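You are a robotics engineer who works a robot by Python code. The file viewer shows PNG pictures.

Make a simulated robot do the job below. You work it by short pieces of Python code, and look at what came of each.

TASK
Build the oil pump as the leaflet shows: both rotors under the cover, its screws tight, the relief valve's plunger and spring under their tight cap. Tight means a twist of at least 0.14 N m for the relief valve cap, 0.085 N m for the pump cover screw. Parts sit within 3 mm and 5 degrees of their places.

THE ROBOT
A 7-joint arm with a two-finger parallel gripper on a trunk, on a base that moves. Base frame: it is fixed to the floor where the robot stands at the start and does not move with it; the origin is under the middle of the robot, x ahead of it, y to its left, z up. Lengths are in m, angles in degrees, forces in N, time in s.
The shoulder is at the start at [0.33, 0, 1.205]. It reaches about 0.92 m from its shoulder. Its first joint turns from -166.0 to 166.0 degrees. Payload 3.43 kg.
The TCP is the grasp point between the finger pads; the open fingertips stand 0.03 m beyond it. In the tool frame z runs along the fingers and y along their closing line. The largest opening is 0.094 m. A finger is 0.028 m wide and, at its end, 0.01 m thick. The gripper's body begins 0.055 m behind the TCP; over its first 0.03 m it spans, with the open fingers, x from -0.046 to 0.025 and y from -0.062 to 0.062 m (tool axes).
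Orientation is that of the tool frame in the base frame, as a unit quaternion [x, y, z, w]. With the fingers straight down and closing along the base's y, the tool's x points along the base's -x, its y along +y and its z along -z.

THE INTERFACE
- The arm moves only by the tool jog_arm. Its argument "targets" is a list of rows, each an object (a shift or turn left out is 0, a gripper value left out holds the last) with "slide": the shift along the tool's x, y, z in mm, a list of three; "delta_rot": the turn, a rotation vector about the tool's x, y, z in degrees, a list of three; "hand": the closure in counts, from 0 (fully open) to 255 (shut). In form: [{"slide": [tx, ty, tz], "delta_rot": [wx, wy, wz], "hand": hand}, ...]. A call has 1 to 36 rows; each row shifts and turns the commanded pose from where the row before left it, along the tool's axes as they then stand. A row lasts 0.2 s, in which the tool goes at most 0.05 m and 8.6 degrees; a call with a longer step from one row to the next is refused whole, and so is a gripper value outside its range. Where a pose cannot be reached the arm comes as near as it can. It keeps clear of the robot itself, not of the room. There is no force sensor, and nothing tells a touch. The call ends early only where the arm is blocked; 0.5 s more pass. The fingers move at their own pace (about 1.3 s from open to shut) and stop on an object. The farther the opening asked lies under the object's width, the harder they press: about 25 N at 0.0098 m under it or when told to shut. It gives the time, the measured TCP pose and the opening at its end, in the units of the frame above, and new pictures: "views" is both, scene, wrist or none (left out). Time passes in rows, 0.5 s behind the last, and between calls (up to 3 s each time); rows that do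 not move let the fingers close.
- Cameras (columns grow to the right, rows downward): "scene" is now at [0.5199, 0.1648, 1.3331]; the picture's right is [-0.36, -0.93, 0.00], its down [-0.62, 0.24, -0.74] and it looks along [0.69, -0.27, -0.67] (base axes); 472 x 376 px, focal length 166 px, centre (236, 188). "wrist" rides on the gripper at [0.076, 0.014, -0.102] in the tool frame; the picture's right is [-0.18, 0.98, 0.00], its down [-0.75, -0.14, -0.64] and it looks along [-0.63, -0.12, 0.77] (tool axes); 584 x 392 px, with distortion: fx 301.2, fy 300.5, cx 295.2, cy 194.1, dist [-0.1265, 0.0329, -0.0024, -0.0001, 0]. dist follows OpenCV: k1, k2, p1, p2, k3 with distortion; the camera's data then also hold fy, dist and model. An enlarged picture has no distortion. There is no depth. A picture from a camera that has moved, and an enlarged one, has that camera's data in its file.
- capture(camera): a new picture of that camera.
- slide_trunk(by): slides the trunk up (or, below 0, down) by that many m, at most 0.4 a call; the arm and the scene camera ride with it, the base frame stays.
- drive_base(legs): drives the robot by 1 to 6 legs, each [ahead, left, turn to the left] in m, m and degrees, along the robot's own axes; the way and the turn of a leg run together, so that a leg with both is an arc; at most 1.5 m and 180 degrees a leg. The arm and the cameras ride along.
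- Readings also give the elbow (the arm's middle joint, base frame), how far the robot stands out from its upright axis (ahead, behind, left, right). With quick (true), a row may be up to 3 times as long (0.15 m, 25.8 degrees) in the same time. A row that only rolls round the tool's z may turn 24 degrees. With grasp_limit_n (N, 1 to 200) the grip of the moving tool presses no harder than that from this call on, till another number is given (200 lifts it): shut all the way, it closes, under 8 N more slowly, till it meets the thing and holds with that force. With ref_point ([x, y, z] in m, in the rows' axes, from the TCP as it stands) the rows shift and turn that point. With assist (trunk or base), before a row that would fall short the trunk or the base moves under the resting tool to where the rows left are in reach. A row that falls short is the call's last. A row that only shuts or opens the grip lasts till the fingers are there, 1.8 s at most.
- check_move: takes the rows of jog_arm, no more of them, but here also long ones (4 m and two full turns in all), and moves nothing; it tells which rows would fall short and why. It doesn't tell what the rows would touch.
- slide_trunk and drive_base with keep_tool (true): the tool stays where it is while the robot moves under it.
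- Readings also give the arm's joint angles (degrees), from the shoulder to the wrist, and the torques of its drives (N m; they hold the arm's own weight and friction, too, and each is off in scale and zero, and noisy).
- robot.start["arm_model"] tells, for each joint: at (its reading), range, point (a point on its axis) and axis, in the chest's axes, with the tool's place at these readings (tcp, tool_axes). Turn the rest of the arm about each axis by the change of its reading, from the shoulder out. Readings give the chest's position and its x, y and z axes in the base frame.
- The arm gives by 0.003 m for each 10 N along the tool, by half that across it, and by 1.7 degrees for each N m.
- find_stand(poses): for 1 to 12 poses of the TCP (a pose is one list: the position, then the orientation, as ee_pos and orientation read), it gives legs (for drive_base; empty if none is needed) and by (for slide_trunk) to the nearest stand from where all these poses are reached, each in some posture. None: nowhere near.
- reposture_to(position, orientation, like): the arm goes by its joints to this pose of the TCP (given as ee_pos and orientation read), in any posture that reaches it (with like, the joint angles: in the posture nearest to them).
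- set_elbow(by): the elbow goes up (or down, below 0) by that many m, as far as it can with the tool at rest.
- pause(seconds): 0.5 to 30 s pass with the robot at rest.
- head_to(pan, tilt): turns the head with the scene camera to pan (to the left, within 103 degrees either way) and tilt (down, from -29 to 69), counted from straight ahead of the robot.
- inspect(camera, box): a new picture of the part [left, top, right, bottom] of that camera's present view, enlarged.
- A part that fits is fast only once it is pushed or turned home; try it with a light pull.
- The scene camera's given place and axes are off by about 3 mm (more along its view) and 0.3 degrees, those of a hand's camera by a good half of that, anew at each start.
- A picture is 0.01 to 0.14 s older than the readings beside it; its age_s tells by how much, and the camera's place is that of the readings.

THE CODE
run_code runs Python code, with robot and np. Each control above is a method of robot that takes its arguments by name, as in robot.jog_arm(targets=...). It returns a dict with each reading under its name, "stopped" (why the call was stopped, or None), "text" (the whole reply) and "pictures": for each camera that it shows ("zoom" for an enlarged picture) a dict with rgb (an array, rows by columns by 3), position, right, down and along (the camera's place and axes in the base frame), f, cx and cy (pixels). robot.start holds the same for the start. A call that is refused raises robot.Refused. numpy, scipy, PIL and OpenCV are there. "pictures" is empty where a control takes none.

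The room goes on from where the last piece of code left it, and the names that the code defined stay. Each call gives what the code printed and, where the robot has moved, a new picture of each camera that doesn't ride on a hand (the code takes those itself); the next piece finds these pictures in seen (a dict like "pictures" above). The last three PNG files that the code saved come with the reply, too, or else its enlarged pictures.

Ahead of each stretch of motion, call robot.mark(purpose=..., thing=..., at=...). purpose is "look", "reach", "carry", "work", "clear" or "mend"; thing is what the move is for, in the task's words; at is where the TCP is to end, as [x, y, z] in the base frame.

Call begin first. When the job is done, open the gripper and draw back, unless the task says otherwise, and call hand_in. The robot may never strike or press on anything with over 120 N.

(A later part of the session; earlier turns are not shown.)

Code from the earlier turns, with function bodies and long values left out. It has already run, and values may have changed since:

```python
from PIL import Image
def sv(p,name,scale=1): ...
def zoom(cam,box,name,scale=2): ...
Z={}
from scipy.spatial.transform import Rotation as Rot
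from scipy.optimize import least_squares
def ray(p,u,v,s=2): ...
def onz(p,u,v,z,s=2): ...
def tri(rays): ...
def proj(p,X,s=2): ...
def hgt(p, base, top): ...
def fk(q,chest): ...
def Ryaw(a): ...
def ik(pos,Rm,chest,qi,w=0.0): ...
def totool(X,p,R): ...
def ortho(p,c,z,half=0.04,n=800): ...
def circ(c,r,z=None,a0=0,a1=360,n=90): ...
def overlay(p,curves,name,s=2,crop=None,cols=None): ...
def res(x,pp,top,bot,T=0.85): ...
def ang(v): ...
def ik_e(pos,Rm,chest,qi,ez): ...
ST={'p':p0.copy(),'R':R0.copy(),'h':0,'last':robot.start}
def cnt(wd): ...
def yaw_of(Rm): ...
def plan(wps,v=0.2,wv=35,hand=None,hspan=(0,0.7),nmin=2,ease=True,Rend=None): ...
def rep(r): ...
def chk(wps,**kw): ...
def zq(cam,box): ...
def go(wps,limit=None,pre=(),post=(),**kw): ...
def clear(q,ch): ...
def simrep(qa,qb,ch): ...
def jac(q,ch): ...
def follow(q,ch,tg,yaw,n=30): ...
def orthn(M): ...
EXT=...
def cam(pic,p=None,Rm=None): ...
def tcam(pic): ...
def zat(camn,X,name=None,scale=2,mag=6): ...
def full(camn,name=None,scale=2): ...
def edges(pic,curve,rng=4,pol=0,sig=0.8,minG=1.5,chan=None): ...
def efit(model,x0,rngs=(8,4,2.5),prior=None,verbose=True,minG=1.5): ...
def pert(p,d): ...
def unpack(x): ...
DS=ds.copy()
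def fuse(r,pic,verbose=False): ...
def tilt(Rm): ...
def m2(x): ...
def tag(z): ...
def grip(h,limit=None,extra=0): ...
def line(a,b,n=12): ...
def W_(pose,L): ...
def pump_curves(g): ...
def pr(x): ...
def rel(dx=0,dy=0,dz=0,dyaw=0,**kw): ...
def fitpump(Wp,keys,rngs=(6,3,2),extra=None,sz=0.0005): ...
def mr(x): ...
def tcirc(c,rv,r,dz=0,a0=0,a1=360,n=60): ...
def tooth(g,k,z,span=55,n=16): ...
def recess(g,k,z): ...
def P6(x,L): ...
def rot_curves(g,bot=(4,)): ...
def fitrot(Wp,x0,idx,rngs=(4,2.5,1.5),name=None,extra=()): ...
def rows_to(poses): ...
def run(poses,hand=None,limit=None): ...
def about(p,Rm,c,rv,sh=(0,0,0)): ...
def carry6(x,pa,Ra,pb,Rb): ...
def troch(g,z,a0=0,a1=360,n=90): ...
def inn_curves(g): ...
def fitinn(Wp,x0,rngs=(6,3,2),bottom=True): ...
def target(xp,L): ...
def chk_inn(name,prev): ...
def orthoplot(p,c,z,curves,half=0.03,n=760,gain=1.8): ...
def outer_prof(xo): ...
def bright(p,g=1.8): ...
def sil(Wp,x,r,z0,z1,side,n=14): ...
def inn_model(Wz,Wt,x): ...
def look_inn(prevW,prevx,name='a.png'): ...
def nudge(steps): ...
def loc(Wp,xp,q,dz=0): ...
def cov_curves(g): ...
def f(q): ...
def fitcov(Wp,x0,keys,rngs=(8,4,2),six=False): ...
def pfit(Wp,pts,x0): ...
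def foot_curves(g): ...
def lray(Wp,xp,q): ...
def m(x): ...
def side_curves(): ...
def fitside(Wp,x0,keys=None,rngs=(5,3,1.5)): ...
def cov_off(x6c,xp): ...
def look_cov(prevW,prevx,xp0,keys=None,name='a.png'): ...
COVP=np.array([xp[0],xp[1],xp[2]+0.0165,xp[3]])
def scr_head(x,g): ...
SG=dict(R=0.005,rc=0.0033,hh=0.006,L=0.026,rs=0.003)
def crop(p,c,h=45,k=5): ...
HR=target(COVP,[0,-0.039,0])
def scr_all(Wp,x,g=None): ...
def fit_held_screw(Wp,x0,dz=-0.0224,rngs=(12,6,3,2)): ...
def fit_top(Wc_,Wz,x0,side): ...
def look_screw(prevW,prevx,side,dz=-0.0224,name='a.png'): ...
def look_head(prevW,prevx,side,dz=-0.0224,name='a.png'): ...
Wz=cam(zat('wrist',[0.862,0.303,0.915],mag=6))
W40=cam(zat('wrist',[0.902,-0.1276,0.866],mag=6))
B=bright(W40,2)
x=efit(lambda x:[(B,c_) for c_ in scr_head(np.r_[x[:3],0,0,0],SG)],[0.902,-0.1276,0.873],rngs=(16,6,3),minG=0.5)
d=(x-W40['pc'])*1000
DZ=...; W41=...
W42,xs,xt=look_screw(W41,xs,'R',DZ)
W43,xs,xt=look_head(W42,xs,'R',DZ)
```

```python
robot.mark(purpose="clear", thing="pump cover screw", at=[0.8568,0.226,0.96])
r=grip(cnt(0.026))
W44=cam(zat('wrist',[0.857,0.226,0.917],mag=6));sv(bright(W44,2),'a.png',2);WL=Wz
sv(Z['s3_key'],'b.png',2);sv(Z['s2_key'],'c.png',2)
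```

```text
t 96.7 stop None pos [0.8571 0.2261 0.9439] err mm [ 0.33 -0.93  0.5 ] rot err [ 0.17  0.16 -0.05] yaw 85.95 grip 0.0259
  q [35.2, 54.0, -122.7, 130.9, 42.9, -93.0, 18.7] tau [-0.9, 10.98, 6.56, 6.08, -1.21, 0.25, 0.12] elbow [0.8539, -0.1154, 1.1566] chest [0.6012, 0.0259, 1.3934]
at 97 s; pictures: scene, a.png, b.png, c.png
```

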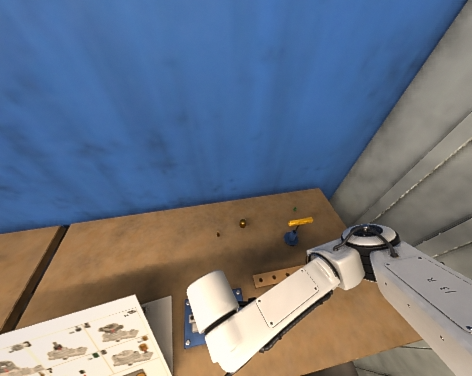

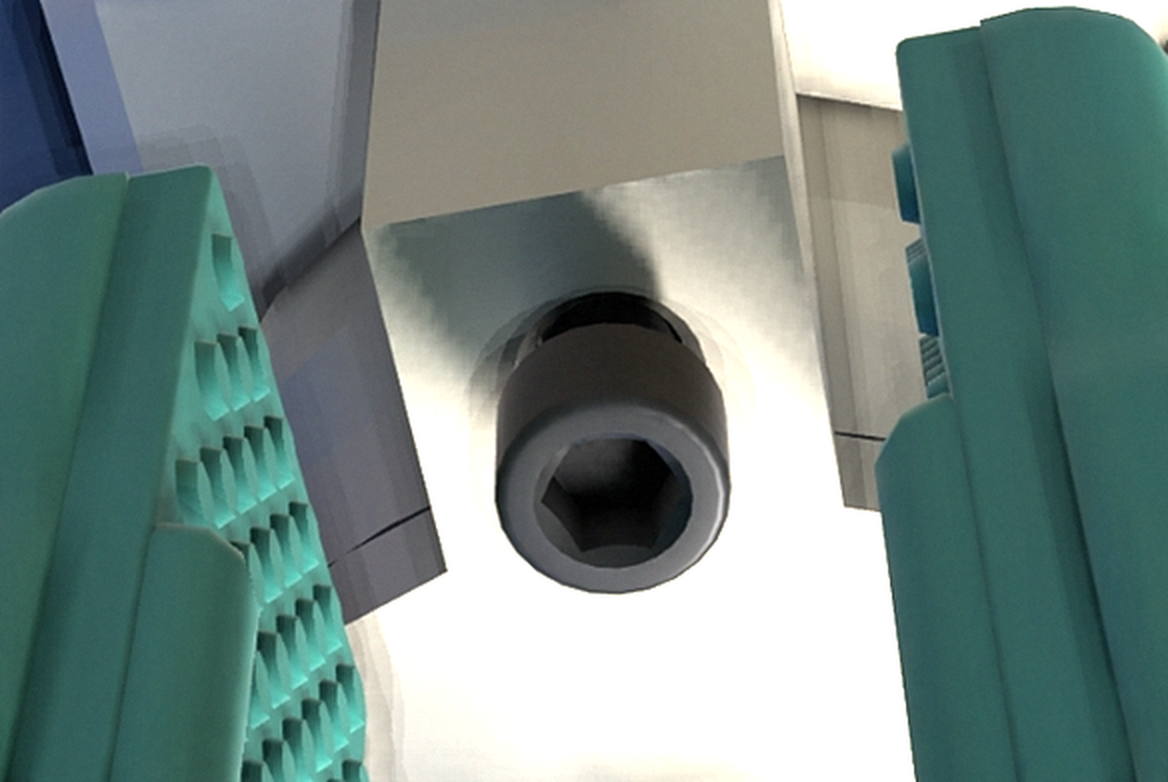

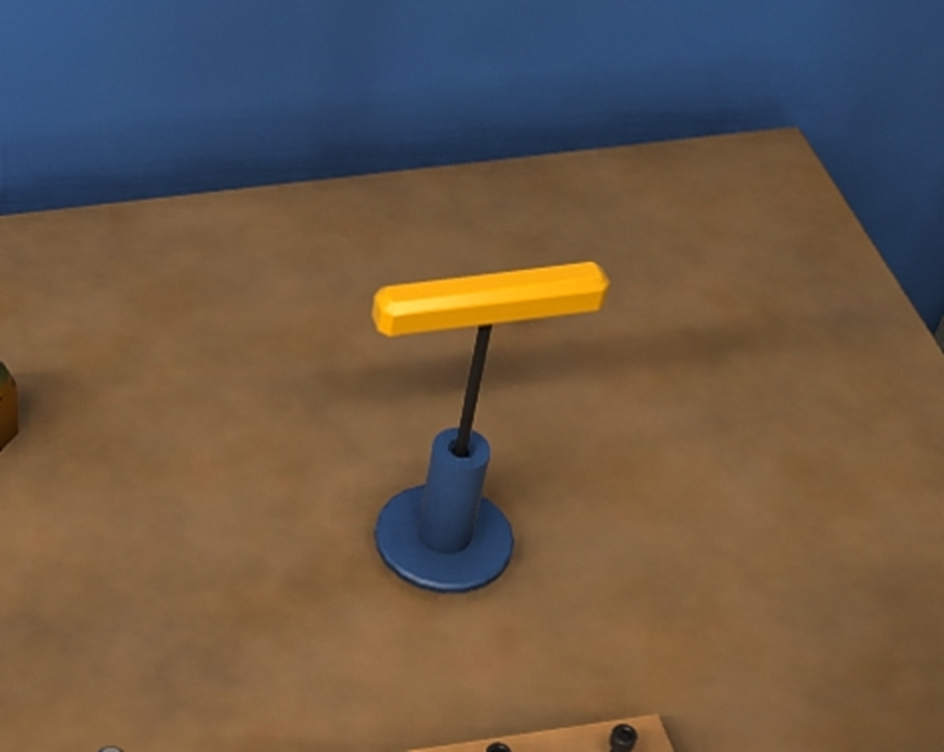

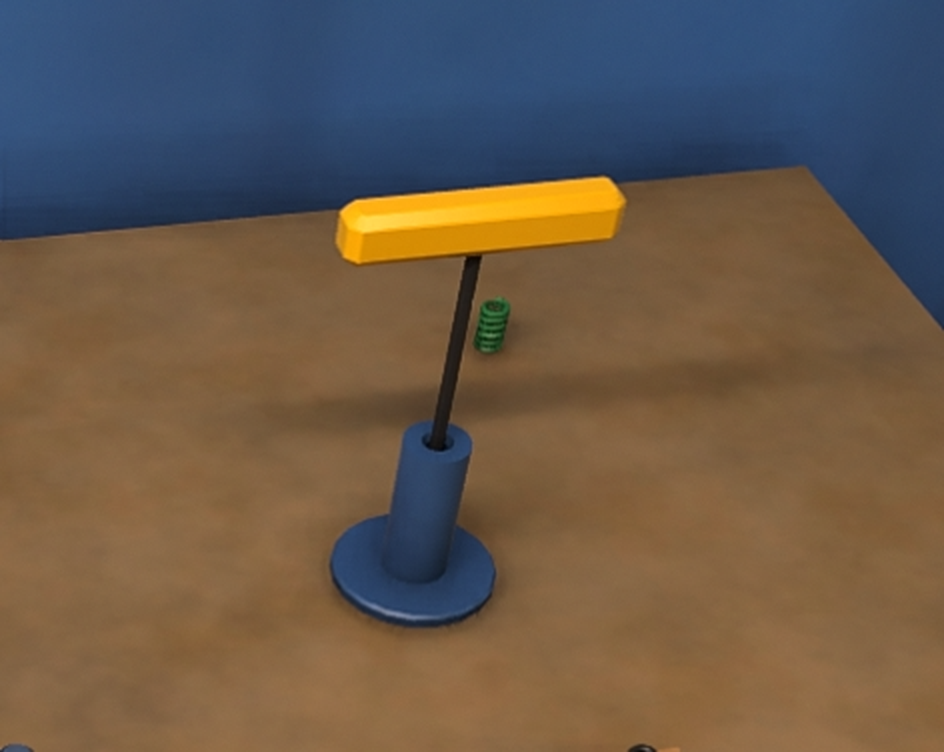

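```python
KS={k:pert(Z[k],DS) for k in ('s1_key','s2_key','s3_key','s32key')}
kp={'BL':[(403,219),(357,264),(389,336),(373,391)],'BR':[(758,283),(613,238),(598,312),(591,353)],'FL':[(422,148),(357,199),(386,286),(367,337)],'FR':[(779,211),(610,177),(596,262),(583,305)],
    'hole':[(421,434),(438,440),(461,448),(413,452)],'spring':[(531,301),(494,306),None,(420,214)]}
KP={}
for k,v in kp.items():
    KP[k],e=tri([ray(p,*q) for p,q in zip(KS.values(),v) if q]);print(k,KP[k],e)
d=KP['BL']-KP['BR']+KP['FL']-KP['FR'];print('handle dir',np.degrees(np.arctan2(d[1],d[0])),'slope',np.degrees(d[2]/np.linalg.norm(d)),'len',np.linalg.norm(d)/2,'mid',(KP['BL']+KP['BR']+KP['FL']+KP['FR'])/4)
def hexang(Wp,corners,z):
    X=np.array([onz(Wp,*q,z) for q in corners]);c=X.mean(0);a=np.arctan2(X[:,1]-c[1],X[:,0]-c[0]);m_=np.angle(np.exp(6j*a).mean())/6
    return c,np.degrees(m_)%60,np.hypot(*(X-c)[:,:2].T).round(5),np.degrees(a)%60
print('R',hexang(W44,[(541,500),(572,445),(643,437),(686,488),(653,545),(582,552)],0.9215))
print('L',hexang(WL,[(579,512),(597,452),(668,434),(718,478),(703,540),(633,556)],0.9208))
def brightcrop(p,c,name):
    im=Image.fromarray(bright(p,4)['rgb']).crop((c[0]//2-60,c[1]//2-55,c[0]//2+60,c[1]//2+55)).resize((720,660),Image.BICUBIC);return np.array(im)
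Image.fromarray(np.hstack([brightcrop(W44,(612,496),''),brightcrop(WL,(650,498),'')])).save('a.png')
```

```text
BL [ 1.0275 -0.0645  0.9809] [0.64, 0.82, 0.38, 0.62]
BR [ 1.0211 -0.1468  0.9821] [0.53, 0.55, 1.08, 1.57]
FL [ 1.0415 -0.0666  0.9944] [0.47, 0.38, 0.75, 0.45]
FR [ 1.0335 -0.1476  0.9961] [0.89, 0.43, 0.62, 0.29]
hole [ 1.0331 -0.1068  0.9022] [0.37, 0.43, 0.58, 0.45]
spring [ 1.1595 -0.1896  0.8623] [1.38, 0.83, 0.54]
handle dir 84.96248628544092 slope -1.002410833258626 len 0.08199848640302708 mid [ 1.0309 -0.1064  0.9884]
R (array([0.8574, 0.2268, 0.9215]), np.float64(50.53870822166679), array([0.003 , 0.0029, 0.003 , 0.0031, 0.003 , 0.0031]), array([49.7575, 50.281 , 51.4321, 51.3403, 49.7667, 50.6552]))
L (array([0.862 , 0.3043, 0.9208]), np.float64(1.3193627701301938), array([0.003 , 0.003 , 0.003 , 0.0029, 0.0031, 0.003 ]), array([0.0892, 1.0788, 1.3811, 1.9569, 1.1045, 2.3044]))
at 97 s; pictures: a.png
```

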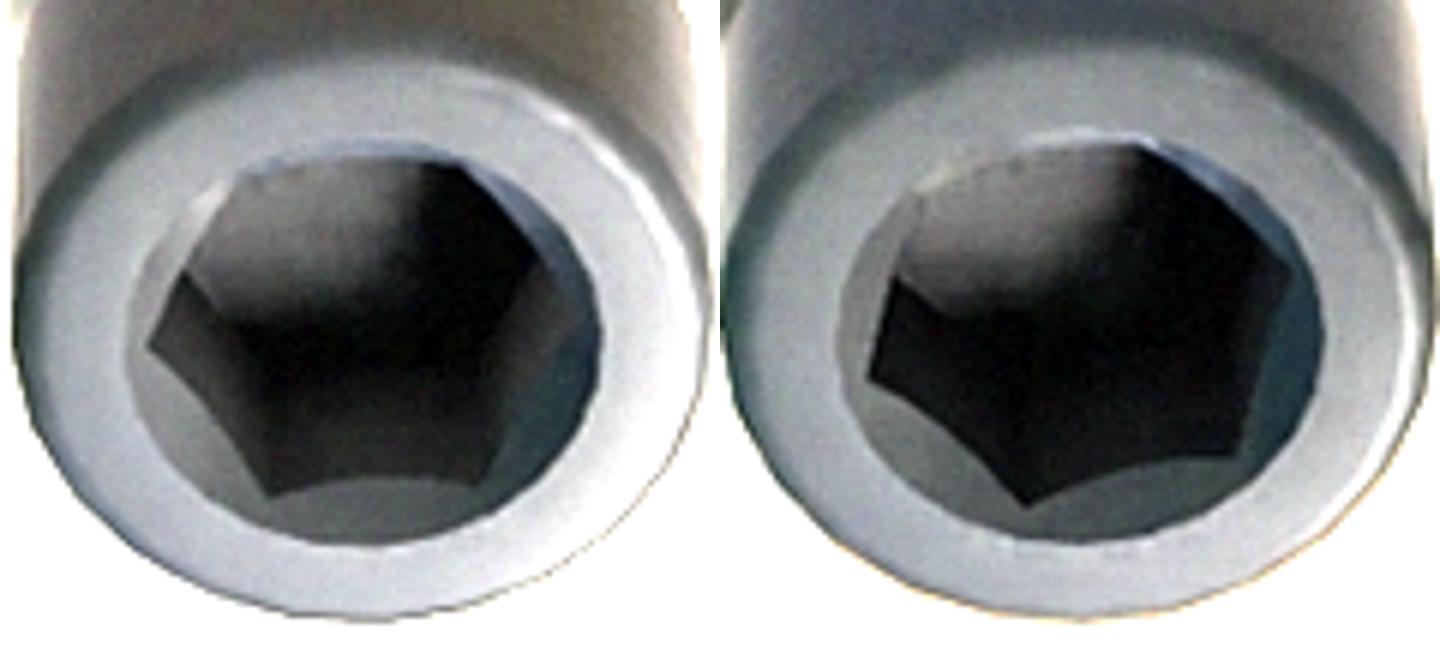

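```python
HEX={'R':50.5,'L':1.3}
wp=[(0.858,0.224,0.965,86),(0.90,0.15,1.015,86),(1.0,-0.05,1.05,85),(1.0335,-0.107,1.04,85)]
chk(wp)
robot.mark(purpose="reach", thing="hex key", at=[1.0335,-0.107,1.006])
r=go(wp,v=0.2,hand=cnt(0.04),hspan=(0.3,1))
Z['w45']=full('wrist','b.png');W45=cam(zat('wrist',[1.0335,-0.107,0.985],'a.png',mag=1.6));print(W45['pc'],tilt(W45['Rc']))
Z['s45']=zat('scene',[0.858,0.255,0.9],'c.png')
```

```text
13 every row is in reach
t 99.8 stop None pos [ 1.0327 -0.1059  1.0393] err mm [-0.8  1.1 -0.7] rot err [0.09 0.24 0.06] yaw 85.06 grip 0.0399
  q [70.0, 77.5, -106.1, 119.6, 71.2, -82.7, -33.0] tau [-1.04, 16.67, 8.59, 2.43, -1.44, 0.32, 0.09] elbow [0.7567, -0.3013, 1.2991] chest [0.6018, 0.0262, 1.3894]
[ 1.0329 -0.1059  1.0399] [0.0499 0.1996 0.0001]
at 100 s; pictures: scene, b.png, a.png, c.png
```

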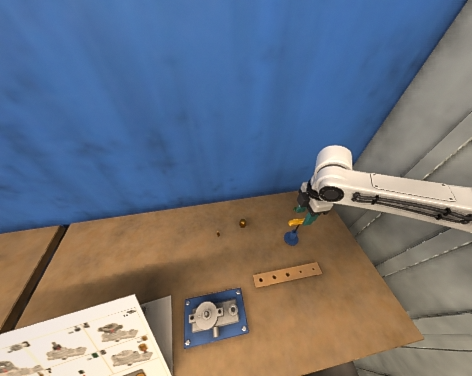

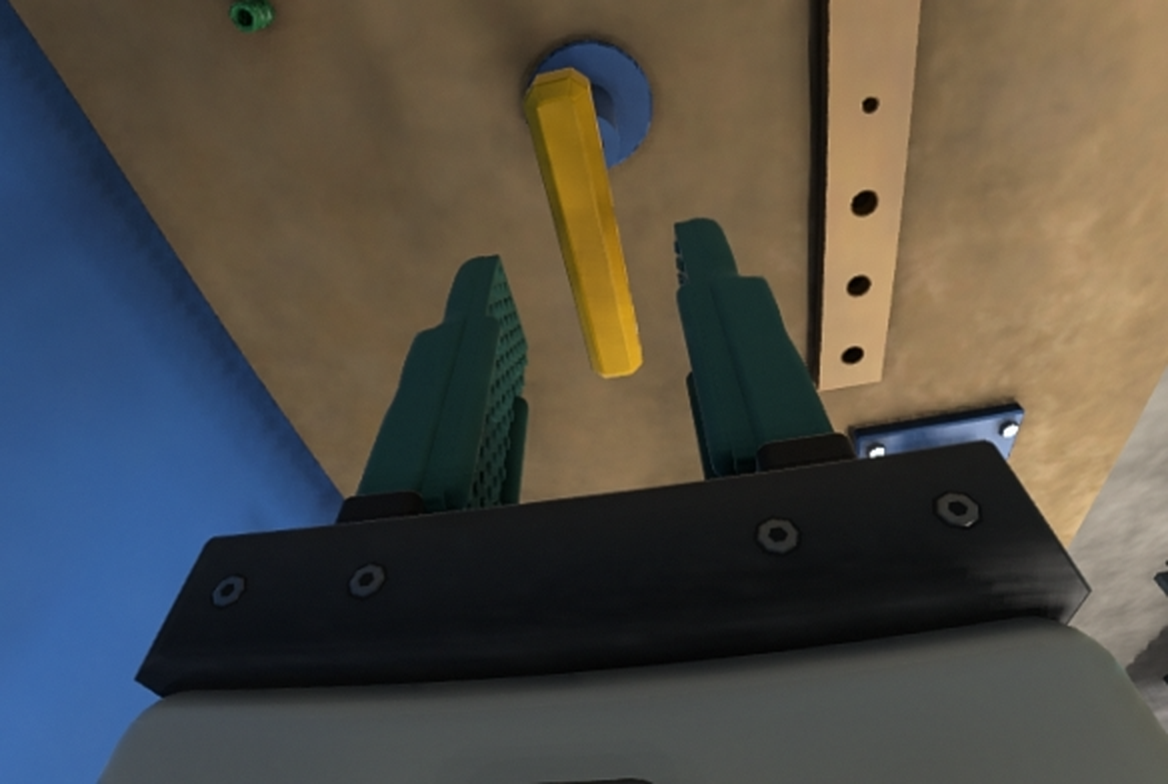

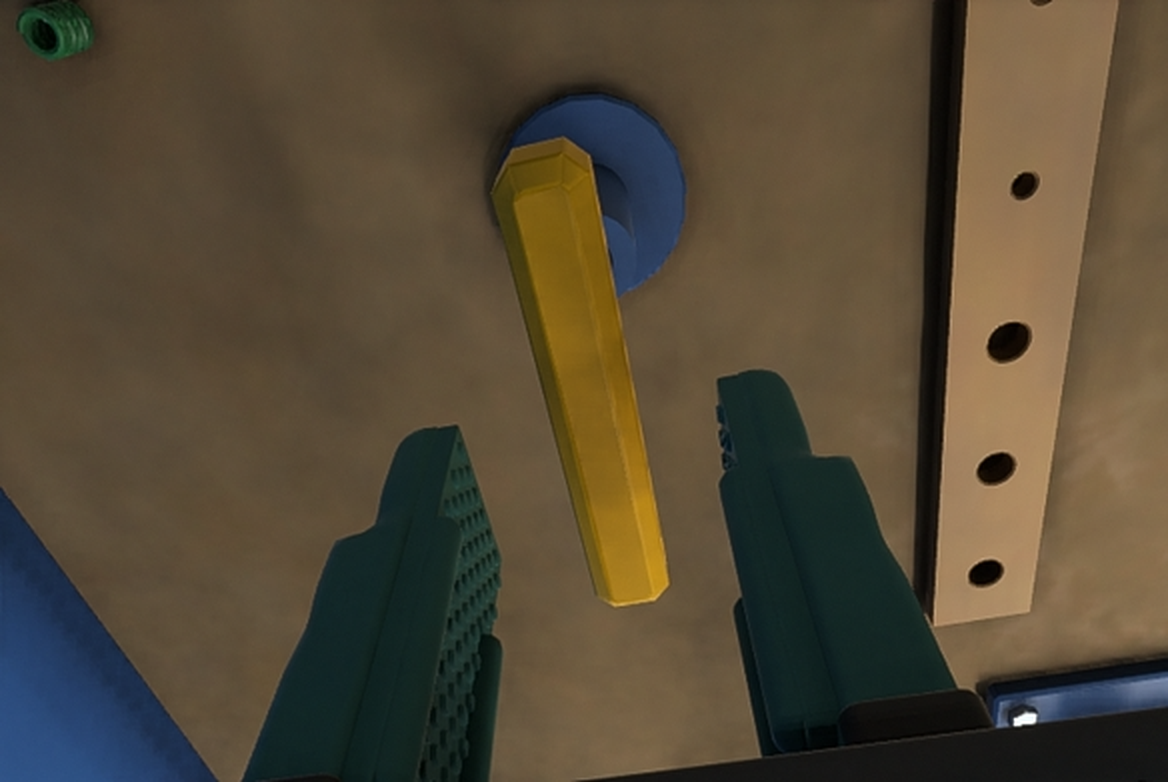

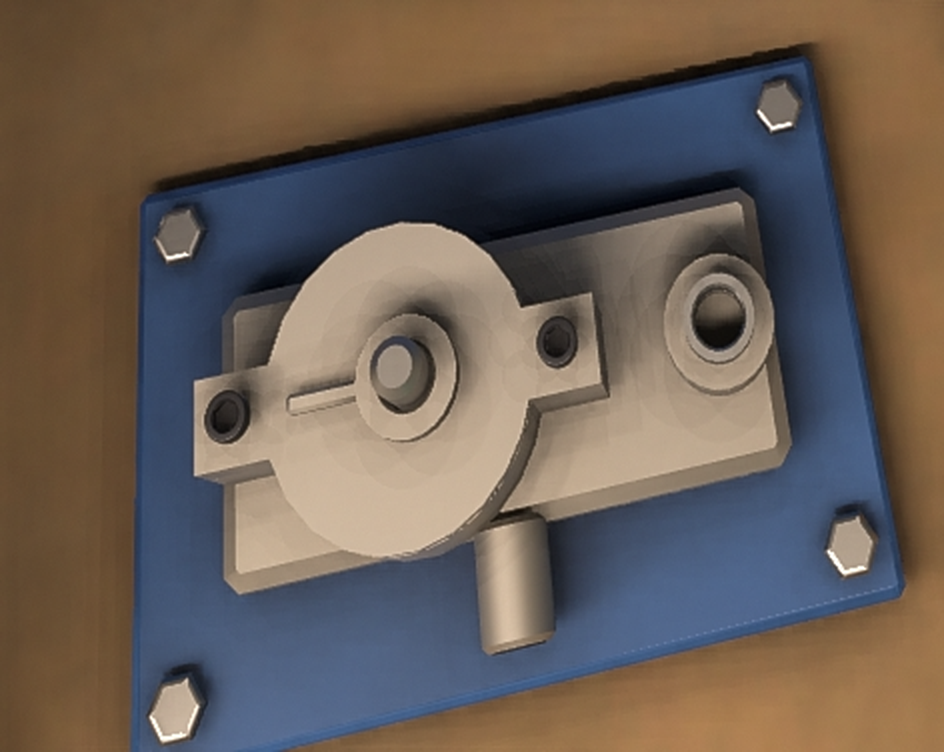

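```python
HG=dict(L=0.045,w=0.009,c=0.004)
def handle_curves(g,xa=-0.038,xb=0.038):
    L,w,c=g['L'],g['w'],g['c']
    return dict(tl=line([xa,-(w-c),w],[xb,-(w-c),w],20),tr=line([xa,w-c,w],[xb,w-c,w],20),sl=line([xa,-w,w-c],[xb,-w,w-c],20),sr=line([xa,w,w-c],[xb,w,w-c],20),
      n1=line([-L+c,-(w-c)*.8,w],[-L+c,(w-c)*.8,w],8),n2=line([-L,-(w-c)*.8,w-c],[-L,(w-c)*.8,w-c],8),n3=line([-L,-(w-c)*.8,-(w-c)],[-L,(w-c)*.8,-(w-c)],8),f2=line([L,-(w-c)*.8,w-c],[L,(w-c)*.8,w-c],8),f1=line([L-c,-(w-c)*.8,w],[L-c,(w-c)*.8,w],8))
xh=np.array([1.0335,-0.107,0.9865,0,0,85])
z=cam(zat('wrist',[1.030,-0.148,0.987],mag=6));z2=cam(zat('wrist',[1.037,-0.066,0.987],mag=6))
overlay(bright(z,1.5),[P6(xh,c) for c in handle_curves(HG).values()],'a.png');overlay(bright(z2,1.5),[P6(xh,c) for c in handle_curves(HG).values()],'b.png')
W45n,W45f=z,z2
Z['w45_spring']=zat('wrist',[1.159,-0.19,0.855],'c.png',mag=6)
```

```text
at 100 s; pictures: a.png, b.png, c.png
```

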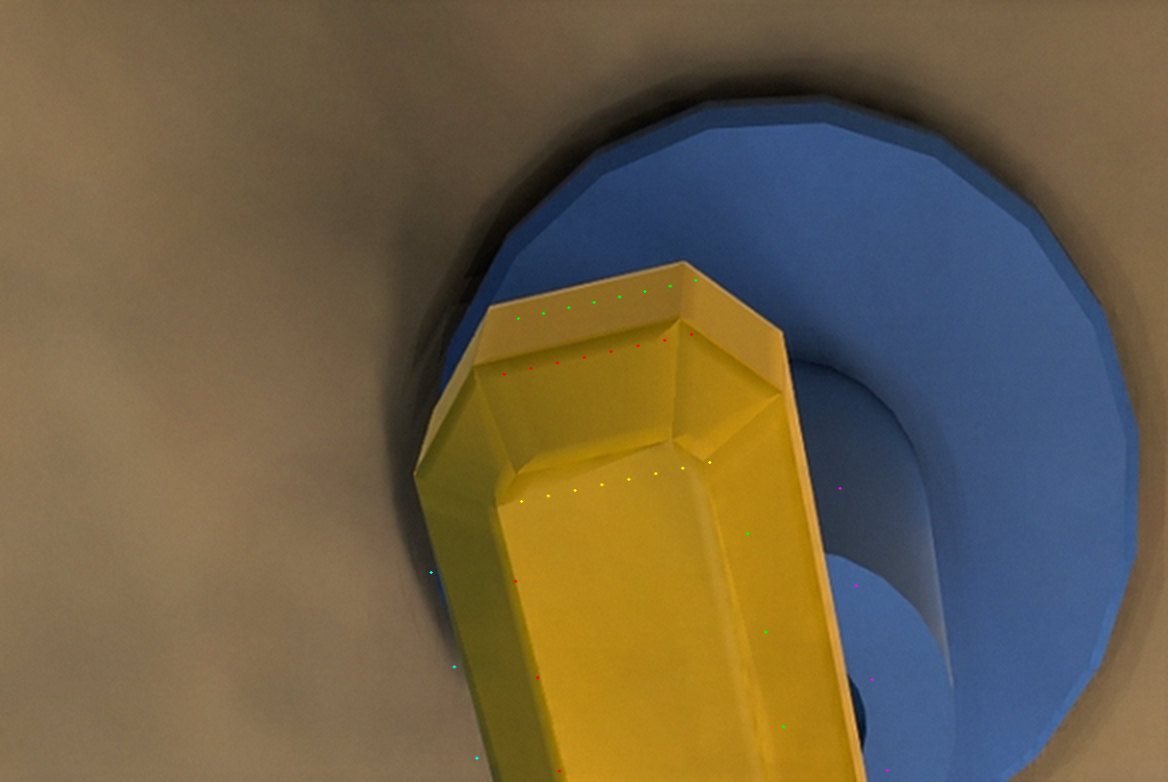

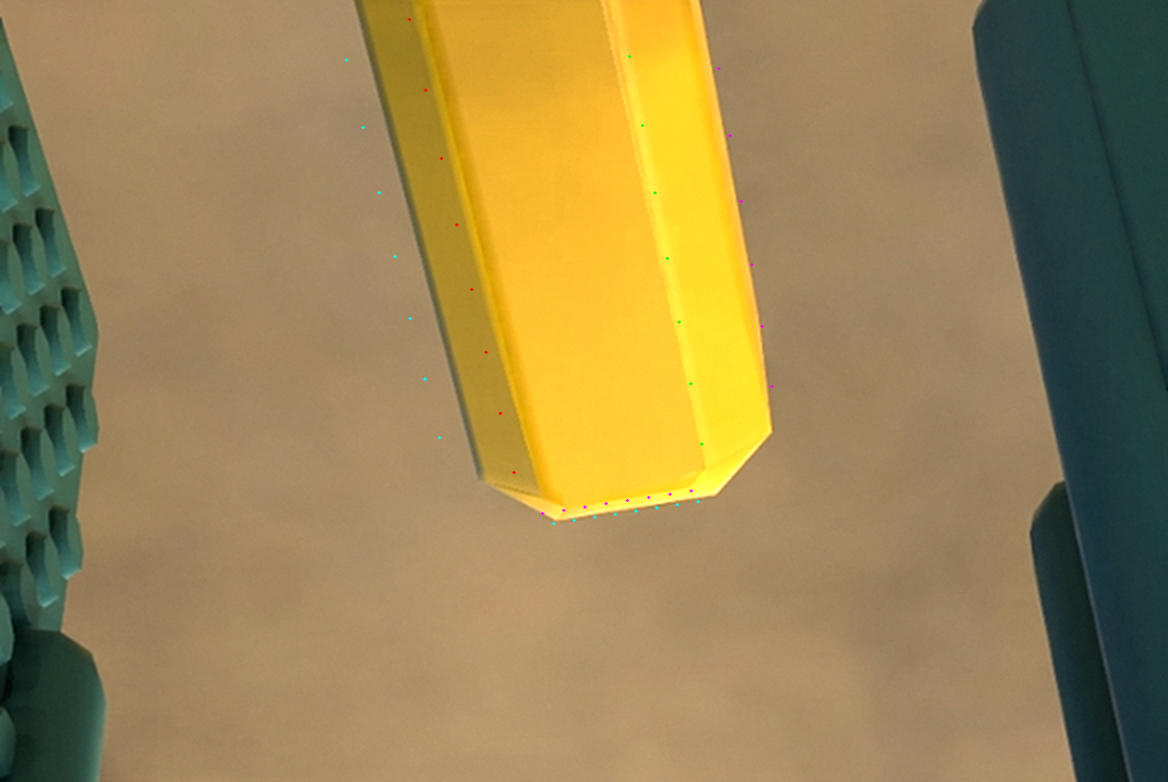

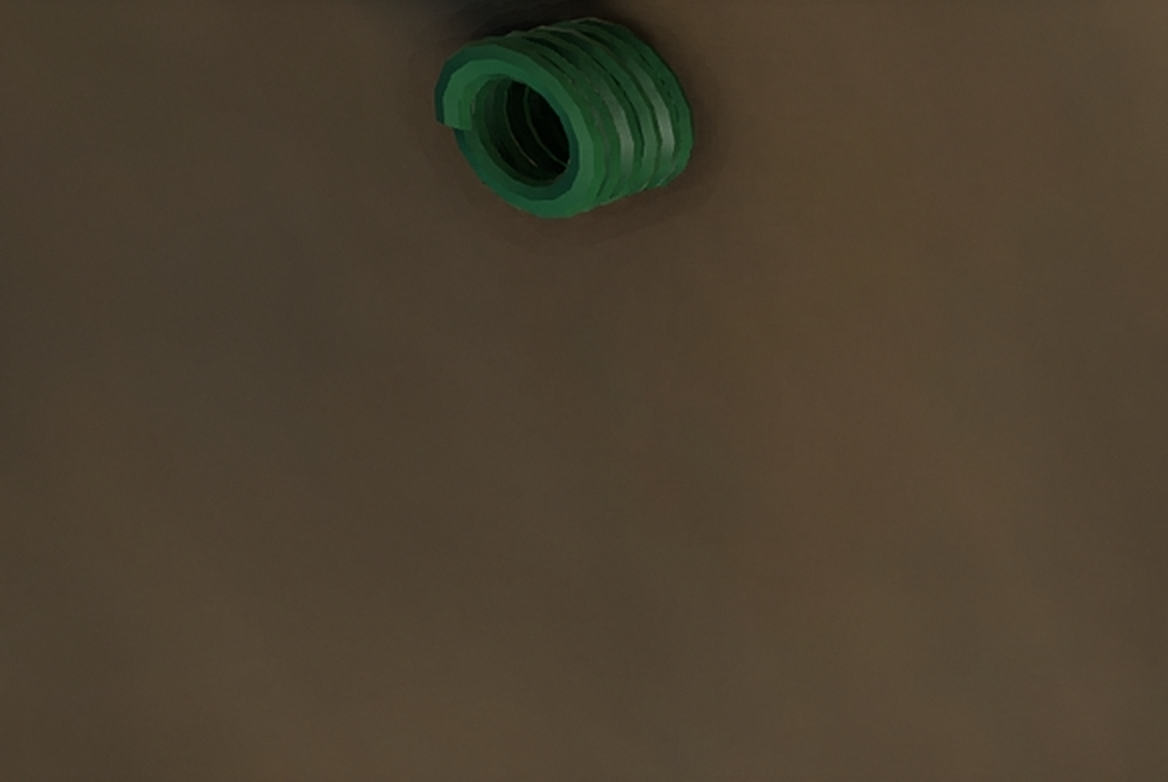

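```python
def f(x):
    L,w,c=0.045,x[4],x[5];m_=w-c;p6=np.r_[x[:3],0,0,x[3]]
    A=np.array([[-L,-m_,-m_],[-L,m_,-m_],[-L,-m_,m_],[-L,m_,m_],[-L+c,-w,m_],[-L+c,w,m_]]);Bq=np.array([[L,-m_,m_],[L,m_,m_],[L-c,w,m_],[L-c,-w,m_]])
    return np.r_[(proj(W45n,P6(p6,A))-[(491,307),(684,262),(476,367),(681,321),(414,475),(781,393)]).ravel(),(proj(W45f,P6(p6,Bq))-[(555,520),(717,495),(772,433),(482,480)]).ravel()]
s=least_squares(f,[1.0335,-0.107,0.9865,85,0.008,0.0036],x_scale='jac');print(s.x,np.std(s.fun));xh=s.x.copy();HG.update(w=xh[4],c=xh[5])
u=np.array([np.cos(np.radians(xh[3])),np.sin(np.radians(xh[3])),0])
tg=xh[:3]-0.018*u+[0,0,0.018];print(tg)
KEYGRASP=dict(tcp=tg.copy(),yaw=xh[3],handle=xh[:3].copy())
robot.mark(purpose="reach", thing="hex key", at=[float(a) for a in tg])
r=go([(tg[0],tg[1]+0.002,1.018,xh[3]),(tg[0],tg[1],tg[2],xh[3])],v=0.05,hand=cnt(0.028),hspan=(0,1))
W46=cam(zat('wrist',[1.033,-0.112,0.95],'a.png',mag=1.8));print(W46['pc'],tilt(W46['Rc']))
overlay(W46,[P6(np.r_[xh[:3],0,0,xh[3]],c) for c in handle_curves(HG).values()]+[line([1.0335,-0.107,0.846],[1.0335,-0.107,0.98],40)],'a.png')
```

```text
[ 1.0334 -0.1079  0.9879 85.8501  0.008   0.0036] 3.00300271126551
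[ 1.0321 -0.1258  1.0059]
t 101.3 stop None pos [ 1.0325 -0.124   1.0065] err mm [0.41 1.82 0.58] rot err [ 0.01  0.16 -0.31] yaw 85.54 grip 0.0279
  q [71.4, 75.1, -109.3, 116.1, 67.9, -80.1, -37.0] tau [-0.9, 17.06, 8.51, 2.56, -1.33, 0.33, 0.13] elbow [0.749, -0.299, 1.28] chest [0.6018, 0.0262, 1.3893]
[ 1.0318 -0.1241  1.0062] [-0.0161  0.1767 -0.    ]
at 101 s; pictures: scene, a.png
```

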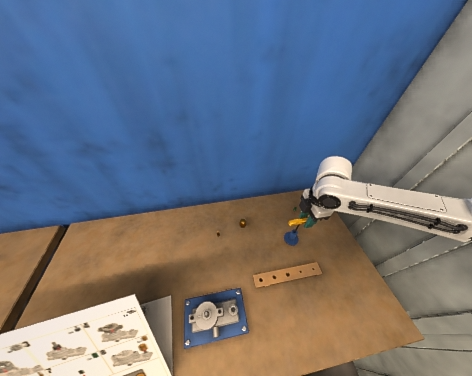

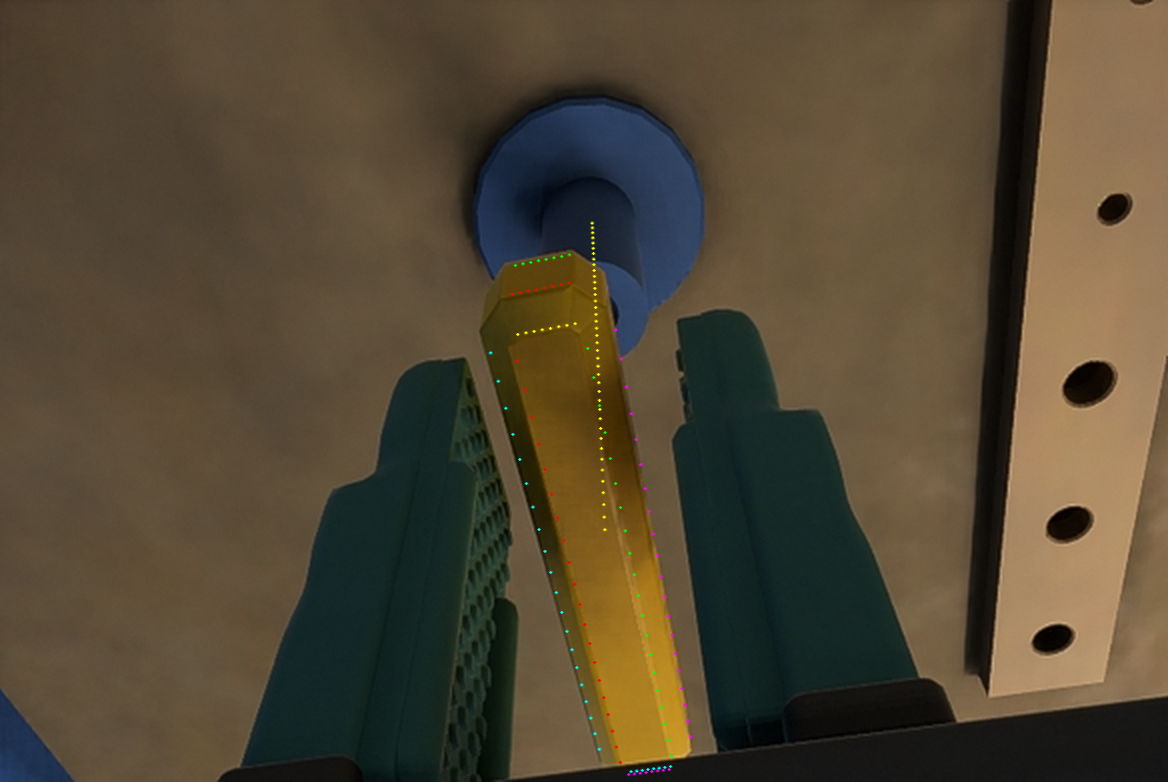

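```python
r=grip(255)
W47=cam(zat('wrist',[1.033,-0.112,0.95],mag=1.8));KEYGRASP.update(pc=W47['pc'].copy(),Rc=W47['Rc'].copy(),cmd=ST['p'].copy(),W=W47);print(W47['pc'],tilt(W47['Rc']))
robot.mark(purpose="carry", thing="hex key", at=[0.857,0.244,1.08])
p=ST['p'];r=go([(p[0],p[1]+0.0008,1.082,ST['yaw'])],v=0.08)
W48=cam(zat('wrist',[1.0335,-0.1075,0.925],mag=6));print(W48['pc'],tilt(W48['Rc']));sv(bright(W48,2.5),'a.png',2)
S48=pert(zat('scene',[1.0335,-0.1075,0.95],'b.png',mag=7),DS)
W48h=cam(zat('wrist',ST['pm']+[0,0,-0.04],'c.png',mag=1.8))
```

```text
t 102.3 stop None pos [ 1.0317 -0.1255  1.0061] err mm [-0.39  0.32  0.18] rot err [ 0.01  0.16 -0.31] yaw 85.54 grip 0.0153
  q [71.3, 75.1, -109.3, 116.1, 68.0, -80.1, -36.9] tau [-1.1, 17.18, 8.26, 3.13, -1.23, 0.26, 0.05] elbow [0.7467, -0.298, 1.2824] chest [0.6018, 0.0262, 1.3894]
[ 1.0316 -0.1244  1.0058] [0.0361 0.183  0.    ]
t 104.0 stop None pos [ 1.0323 -0.124   1.0822] err mm [0.21 1.02 0.2 ] rot err [ 0.01  0.16 -0.31] yaw 85.54 grip 0.0153
  q [72.0, 81.0, -101.6, 121.1, 76.4, -85.0, -35.5] tau [-0.49, 18.41, 9.24, 2.22, -1.33, 0.22, 0.14] elbow [0.7451, -0.3111, 1.3278] chest [0.6013, 0.0257, 1.3917]
[ 1.0324 -0.1244  1.0824] [ 0.0138  0.2132 -0.    ]
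at 104 s; pictures: scene, a.png, b.png, c.png
```

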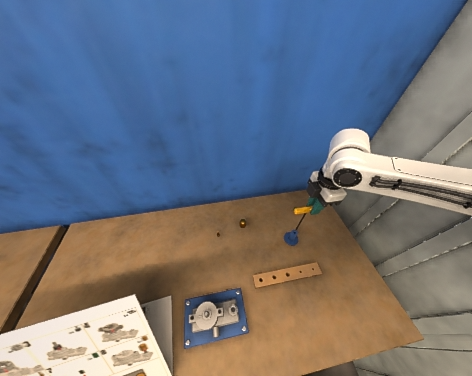

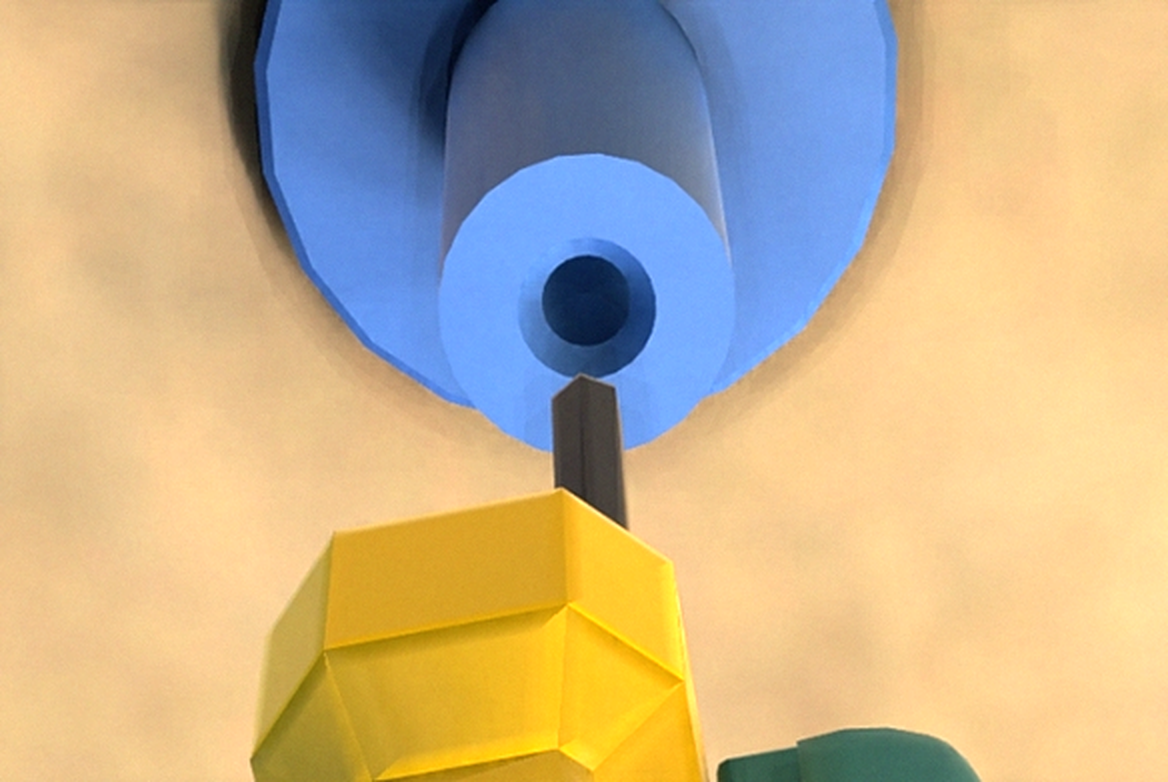

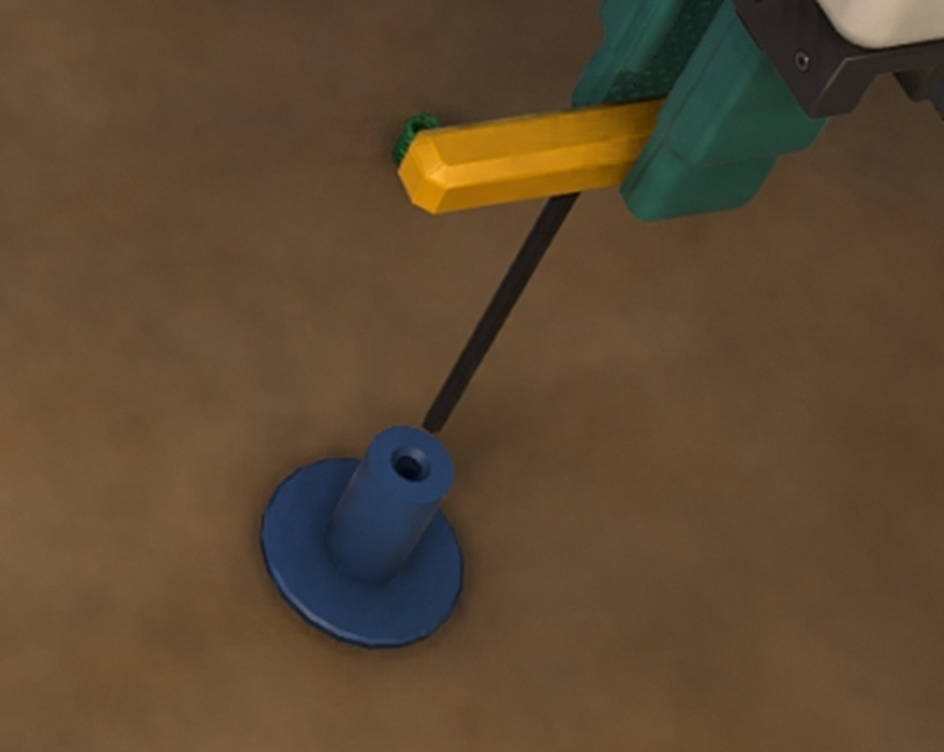

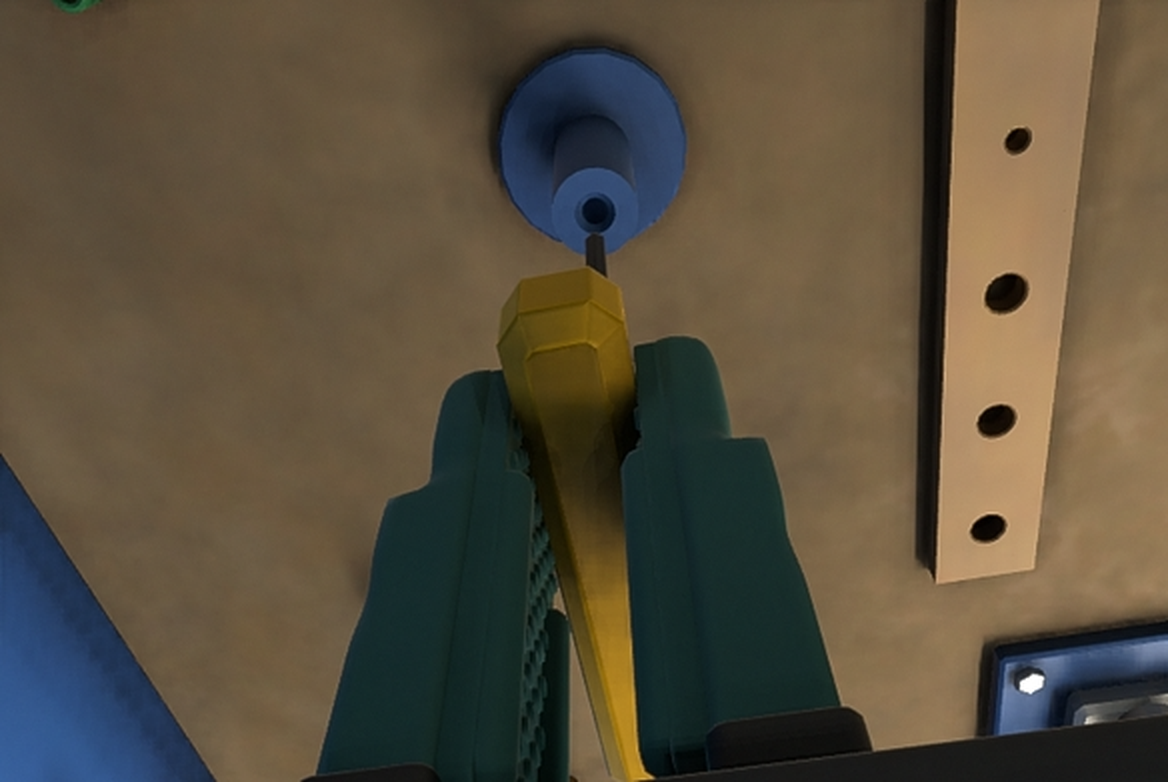

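```python
hole,e=tri([ray(W48,587,307),ray(S48,410,463)]);print('stand hole',hole,e)
for zt in (0.921,0.923,0.925,0.927):
    X=np.array([onz(W48,*q,zt) for q in [(552,398),(582,375),(616,387)]]);c=X[0]+X[2]-X[1];print(zt,c,np.linalg.norm(X-c,axis=1)*1000,np.degrees(np.arctan2((X-c)[:,1],(X-c)[:,0])))
def hexpts(c,ang,r,z=0): a=np.radians(ang+60*np.arange(7));return np.stack([c[0]+r*np.cos(a),c[1]+r*np.sin(a),np.full(7,c[2]+z)],1)
im=Image.fromarray(bright(S48,2.5)['rgb']).crop((190,185,250,255)).resize((720,840),Image.BICUBIC);im.save('b.png')
im=Image.fromarray(bright(W48,3.5)['rgb']).crop((262,175,332,265)).resize((700,900),Image.BICUBIC);im.save('a.png')
```

```text
stand hole [ 1.0337 -0.1075  0.9005] [0.23, 0.23]
0.921 [ 1.0346 -0.1066  0.921 ] [2.7634 2.6821 2.8774] [ -34.6366  -98.4107 -157.8979]
0.923 [ 1.0344 -0.1073  0.923 ] [2.7424 2.6618 2.8556] [ -34.6366  -98.4107 -157.8979]
0.925 [ 1.0342 -0.108   0.925 ] [2.7215 2.6414 2.8337] [ -34.6366  -98.4107 -157.8979]
0.927 [ 1.0341 -0.1087  0.927 ] [2.7005 2.6211 2.8119] [ -34.6366  -98.4107 -157.8979]
at 104 s; pictures: b.png, a.png
```

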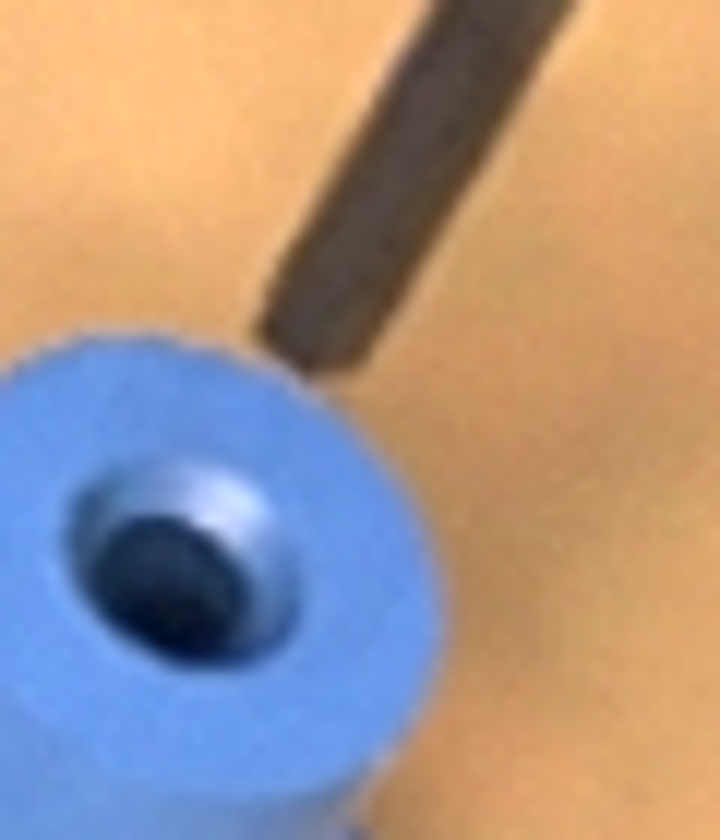

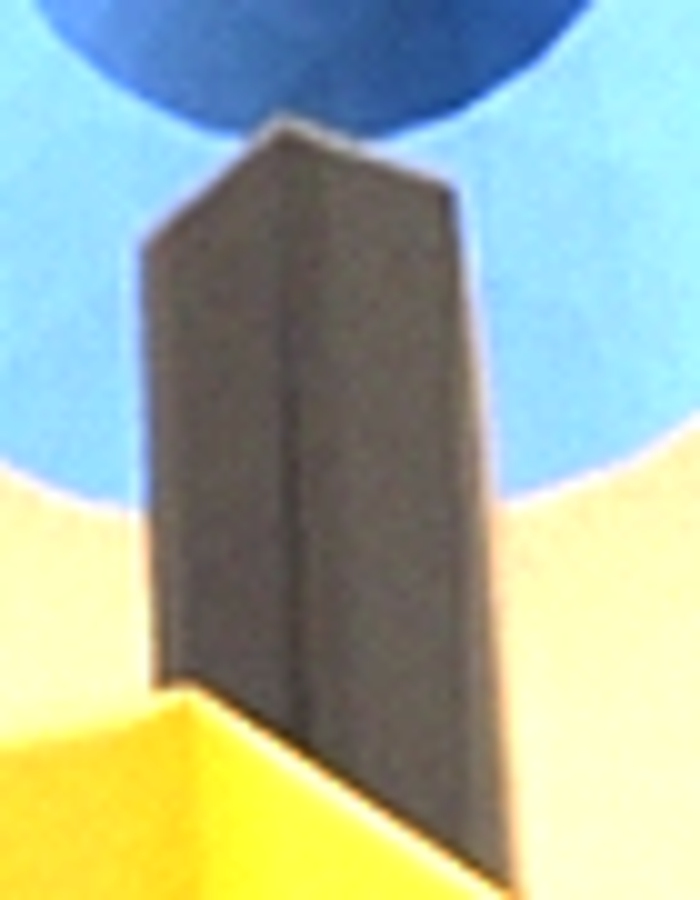

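```python
def fit_tip(Wp,c0,ang,rngs=(4,2,1.5),r=0.00285):
    B=bright(Wp,2.5)
    def cur(x):
        c=np.array([x[0],x[1],c0[2]]);H=hexpts(c,ang+120,r);ax_=Wp['Rc'][:,2]*-1
        return [line(H[0]*.85+H[1]*.15,H[0]*.15+H[1]*.85,7),line(H[1]*.85+H[2]*.15,H[1]*.15+H[2]*.85,7),line(H[0]+ax_*0.002,H[0]+ax_*0.016,10),line(H[2]+ax_*0.002,H[2]+ax_*0.016,10)]
    x=efit(lambda x:[(B,c) for c in cur(x)],c0[:2],rngs=rngs,minG=0.5);return np.r_[x,c0[2]],cur(x)
tp,cs=fit_tip(W48,np.array([1.0344,-0.1073,0.923]),85.54)
o=W48['position'];d=(tp-o)/np.linalg.norm(tp-o)
T_,e=tri([(o,d),ray(S48,432.5,426.7)]);print('tip',T_,e)
TIP=totool(T_,W48['pc'],W48['Rc']);print('tip in tool frame',TIP*1000)
print('shaft top',tri([ray(S48,566,194),(W48['pc']+W48['Rc']@[-0.0165,0,0],np.array([0,0,1.]))]))
overlay(bright(W48,2.5),cs,'a.png')
print(ST['last']['text'])
```

```text
res [(7, 0.28), (7, 0.52), (10, 0.45), (10, 0.25)]
tip [ 1.0337 -0.1074  0.9231] [0.63, 0.63]
tip in tool frame [-17.0478  -0.5696 159.2347]
shaft top (array([ 1.0337, -0.1079,  1.04  ]), [0.01, 0.01])
clock: 104.0
ee_pos: [1.0323, -0.124, 1.0822]
orientation: [-0.679, 0.734, 0.001, -0.001]
grip_width: 0.0153
joint angles: [72.0, 81.0, -101.6, 121.1, 76.4, -85.0, -35.5]
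joint torques: [-0.49, 18.41, 9.24, 2.22, -1.33, 0.22, 0.14]
elbow: [0.7451, -0.3111, 1.3278]
joints allow a turn about the tool's z of: [220.0, -140.0]
trunk travel left (down, up): [-0.587, 0.023]
robot x, y, heading: [0.2691, 0.0287, -0.4]
stands out: [0.813, 0.45, 0.304, 0.41]
chest position: [0.6013, 0.0257, 1.3917]
chest axes: [[1.0, -0.0092, -0.0001], [0.0092, 1.0, 0.0], [0.0001, 0.0, 1.0]]
head pan, tilt: [-14.0, 47.9]
at 104 s; pictures: a.png
```

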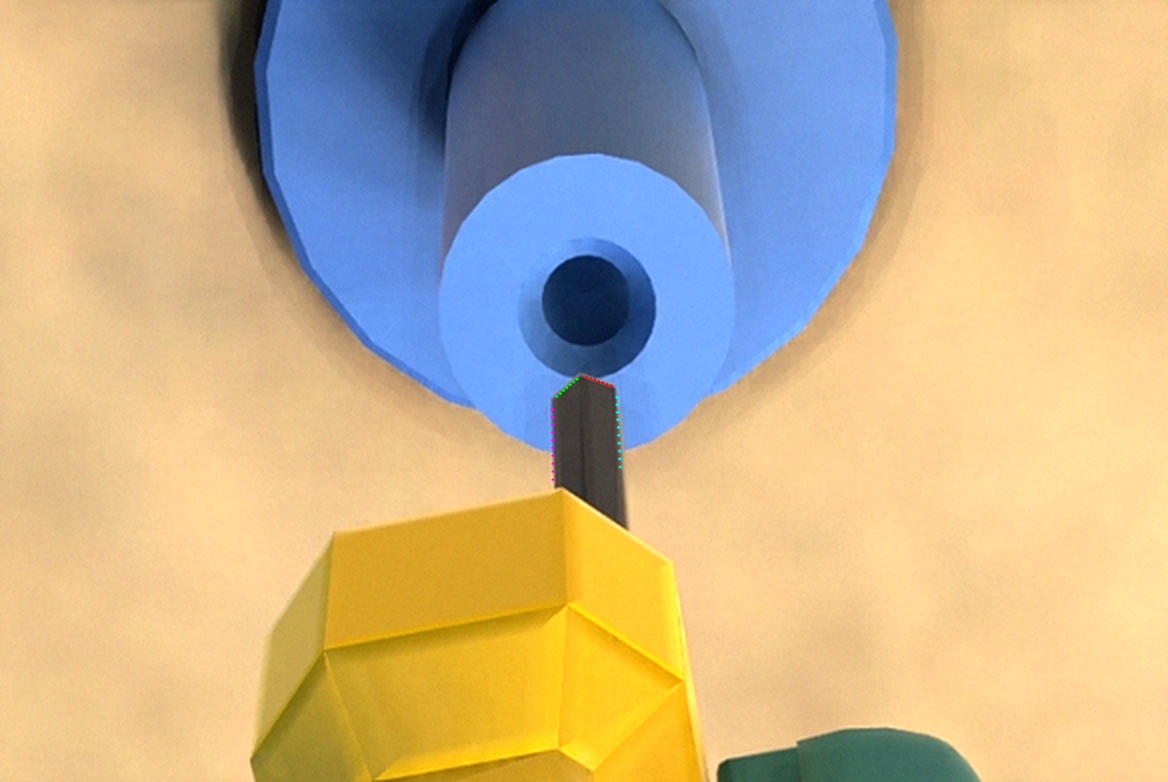

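```python
tp_tool=totool(np.r_[tp[:2],T_[2]],W48['pc'],W48['Rc'])
dE=np.array([-0.0021,-0.00045,0]);EXT['t']=EXT['t']+dE          # hand-eye shift found from the views at two hand yaws
TIP=tp_tool+dE;print(TIP*1000)
sh=Ryaw(86)@dE;COVP=np.array([0.8594+sh[0],0.265+sh[1],0.912,-4.05]);PUMP=COVP-[0,0,0.0165,0];print(COVP)
HL=target(COVP,[0,0.039,0]);HR=target(COVP,[0,-0.039,0]);print(HL,HR)
def tippose(t,yaw,tl=(0,0)):
    Rm=Rot.from_rotvec(np.radians([tl[0],tl[1],0])).as_matrix()@Ryaw(yaw);return np.array(t)-Rm@TIP,Rm
pg,_=tippose([HR[0],HR[1],0.929],230.5);print(pg)
wp=[(1.02,-0.10,1.095,95),(0.93,0.10,1.11,170),(pg[0]+0.003,pg[1]-0.01,1.105,226),(pg[0],pg[1],pg[2],230.5)]
chk(wp,wv=42)
q=np.array(ST['last']['joint angles']);ch=np.array(ST['last']['chest position'])
for w_ in wp[:2]: q=follow(q,ch,w_[:3],w_[3],n=8)
q=follow(q,ch,pg,179,n=8);print(np.round(q),fk(q,ch)[2][3])
```

```text
[-19.4973  -1.5912 159.2325]
[ 0.86    0.2671  0.912  -4.05  ]
[0.8627 0.306  0.912 ] [0.8572 0.2282 0.912 ]
[0.8709 0.2422 1.0882]
22 every row is in reach
[  25.   79. -106.  142.   71.  -89.  -60.] [ 0.9454 -0.0931  1.3111]
at 104 s; pictures: scene
```

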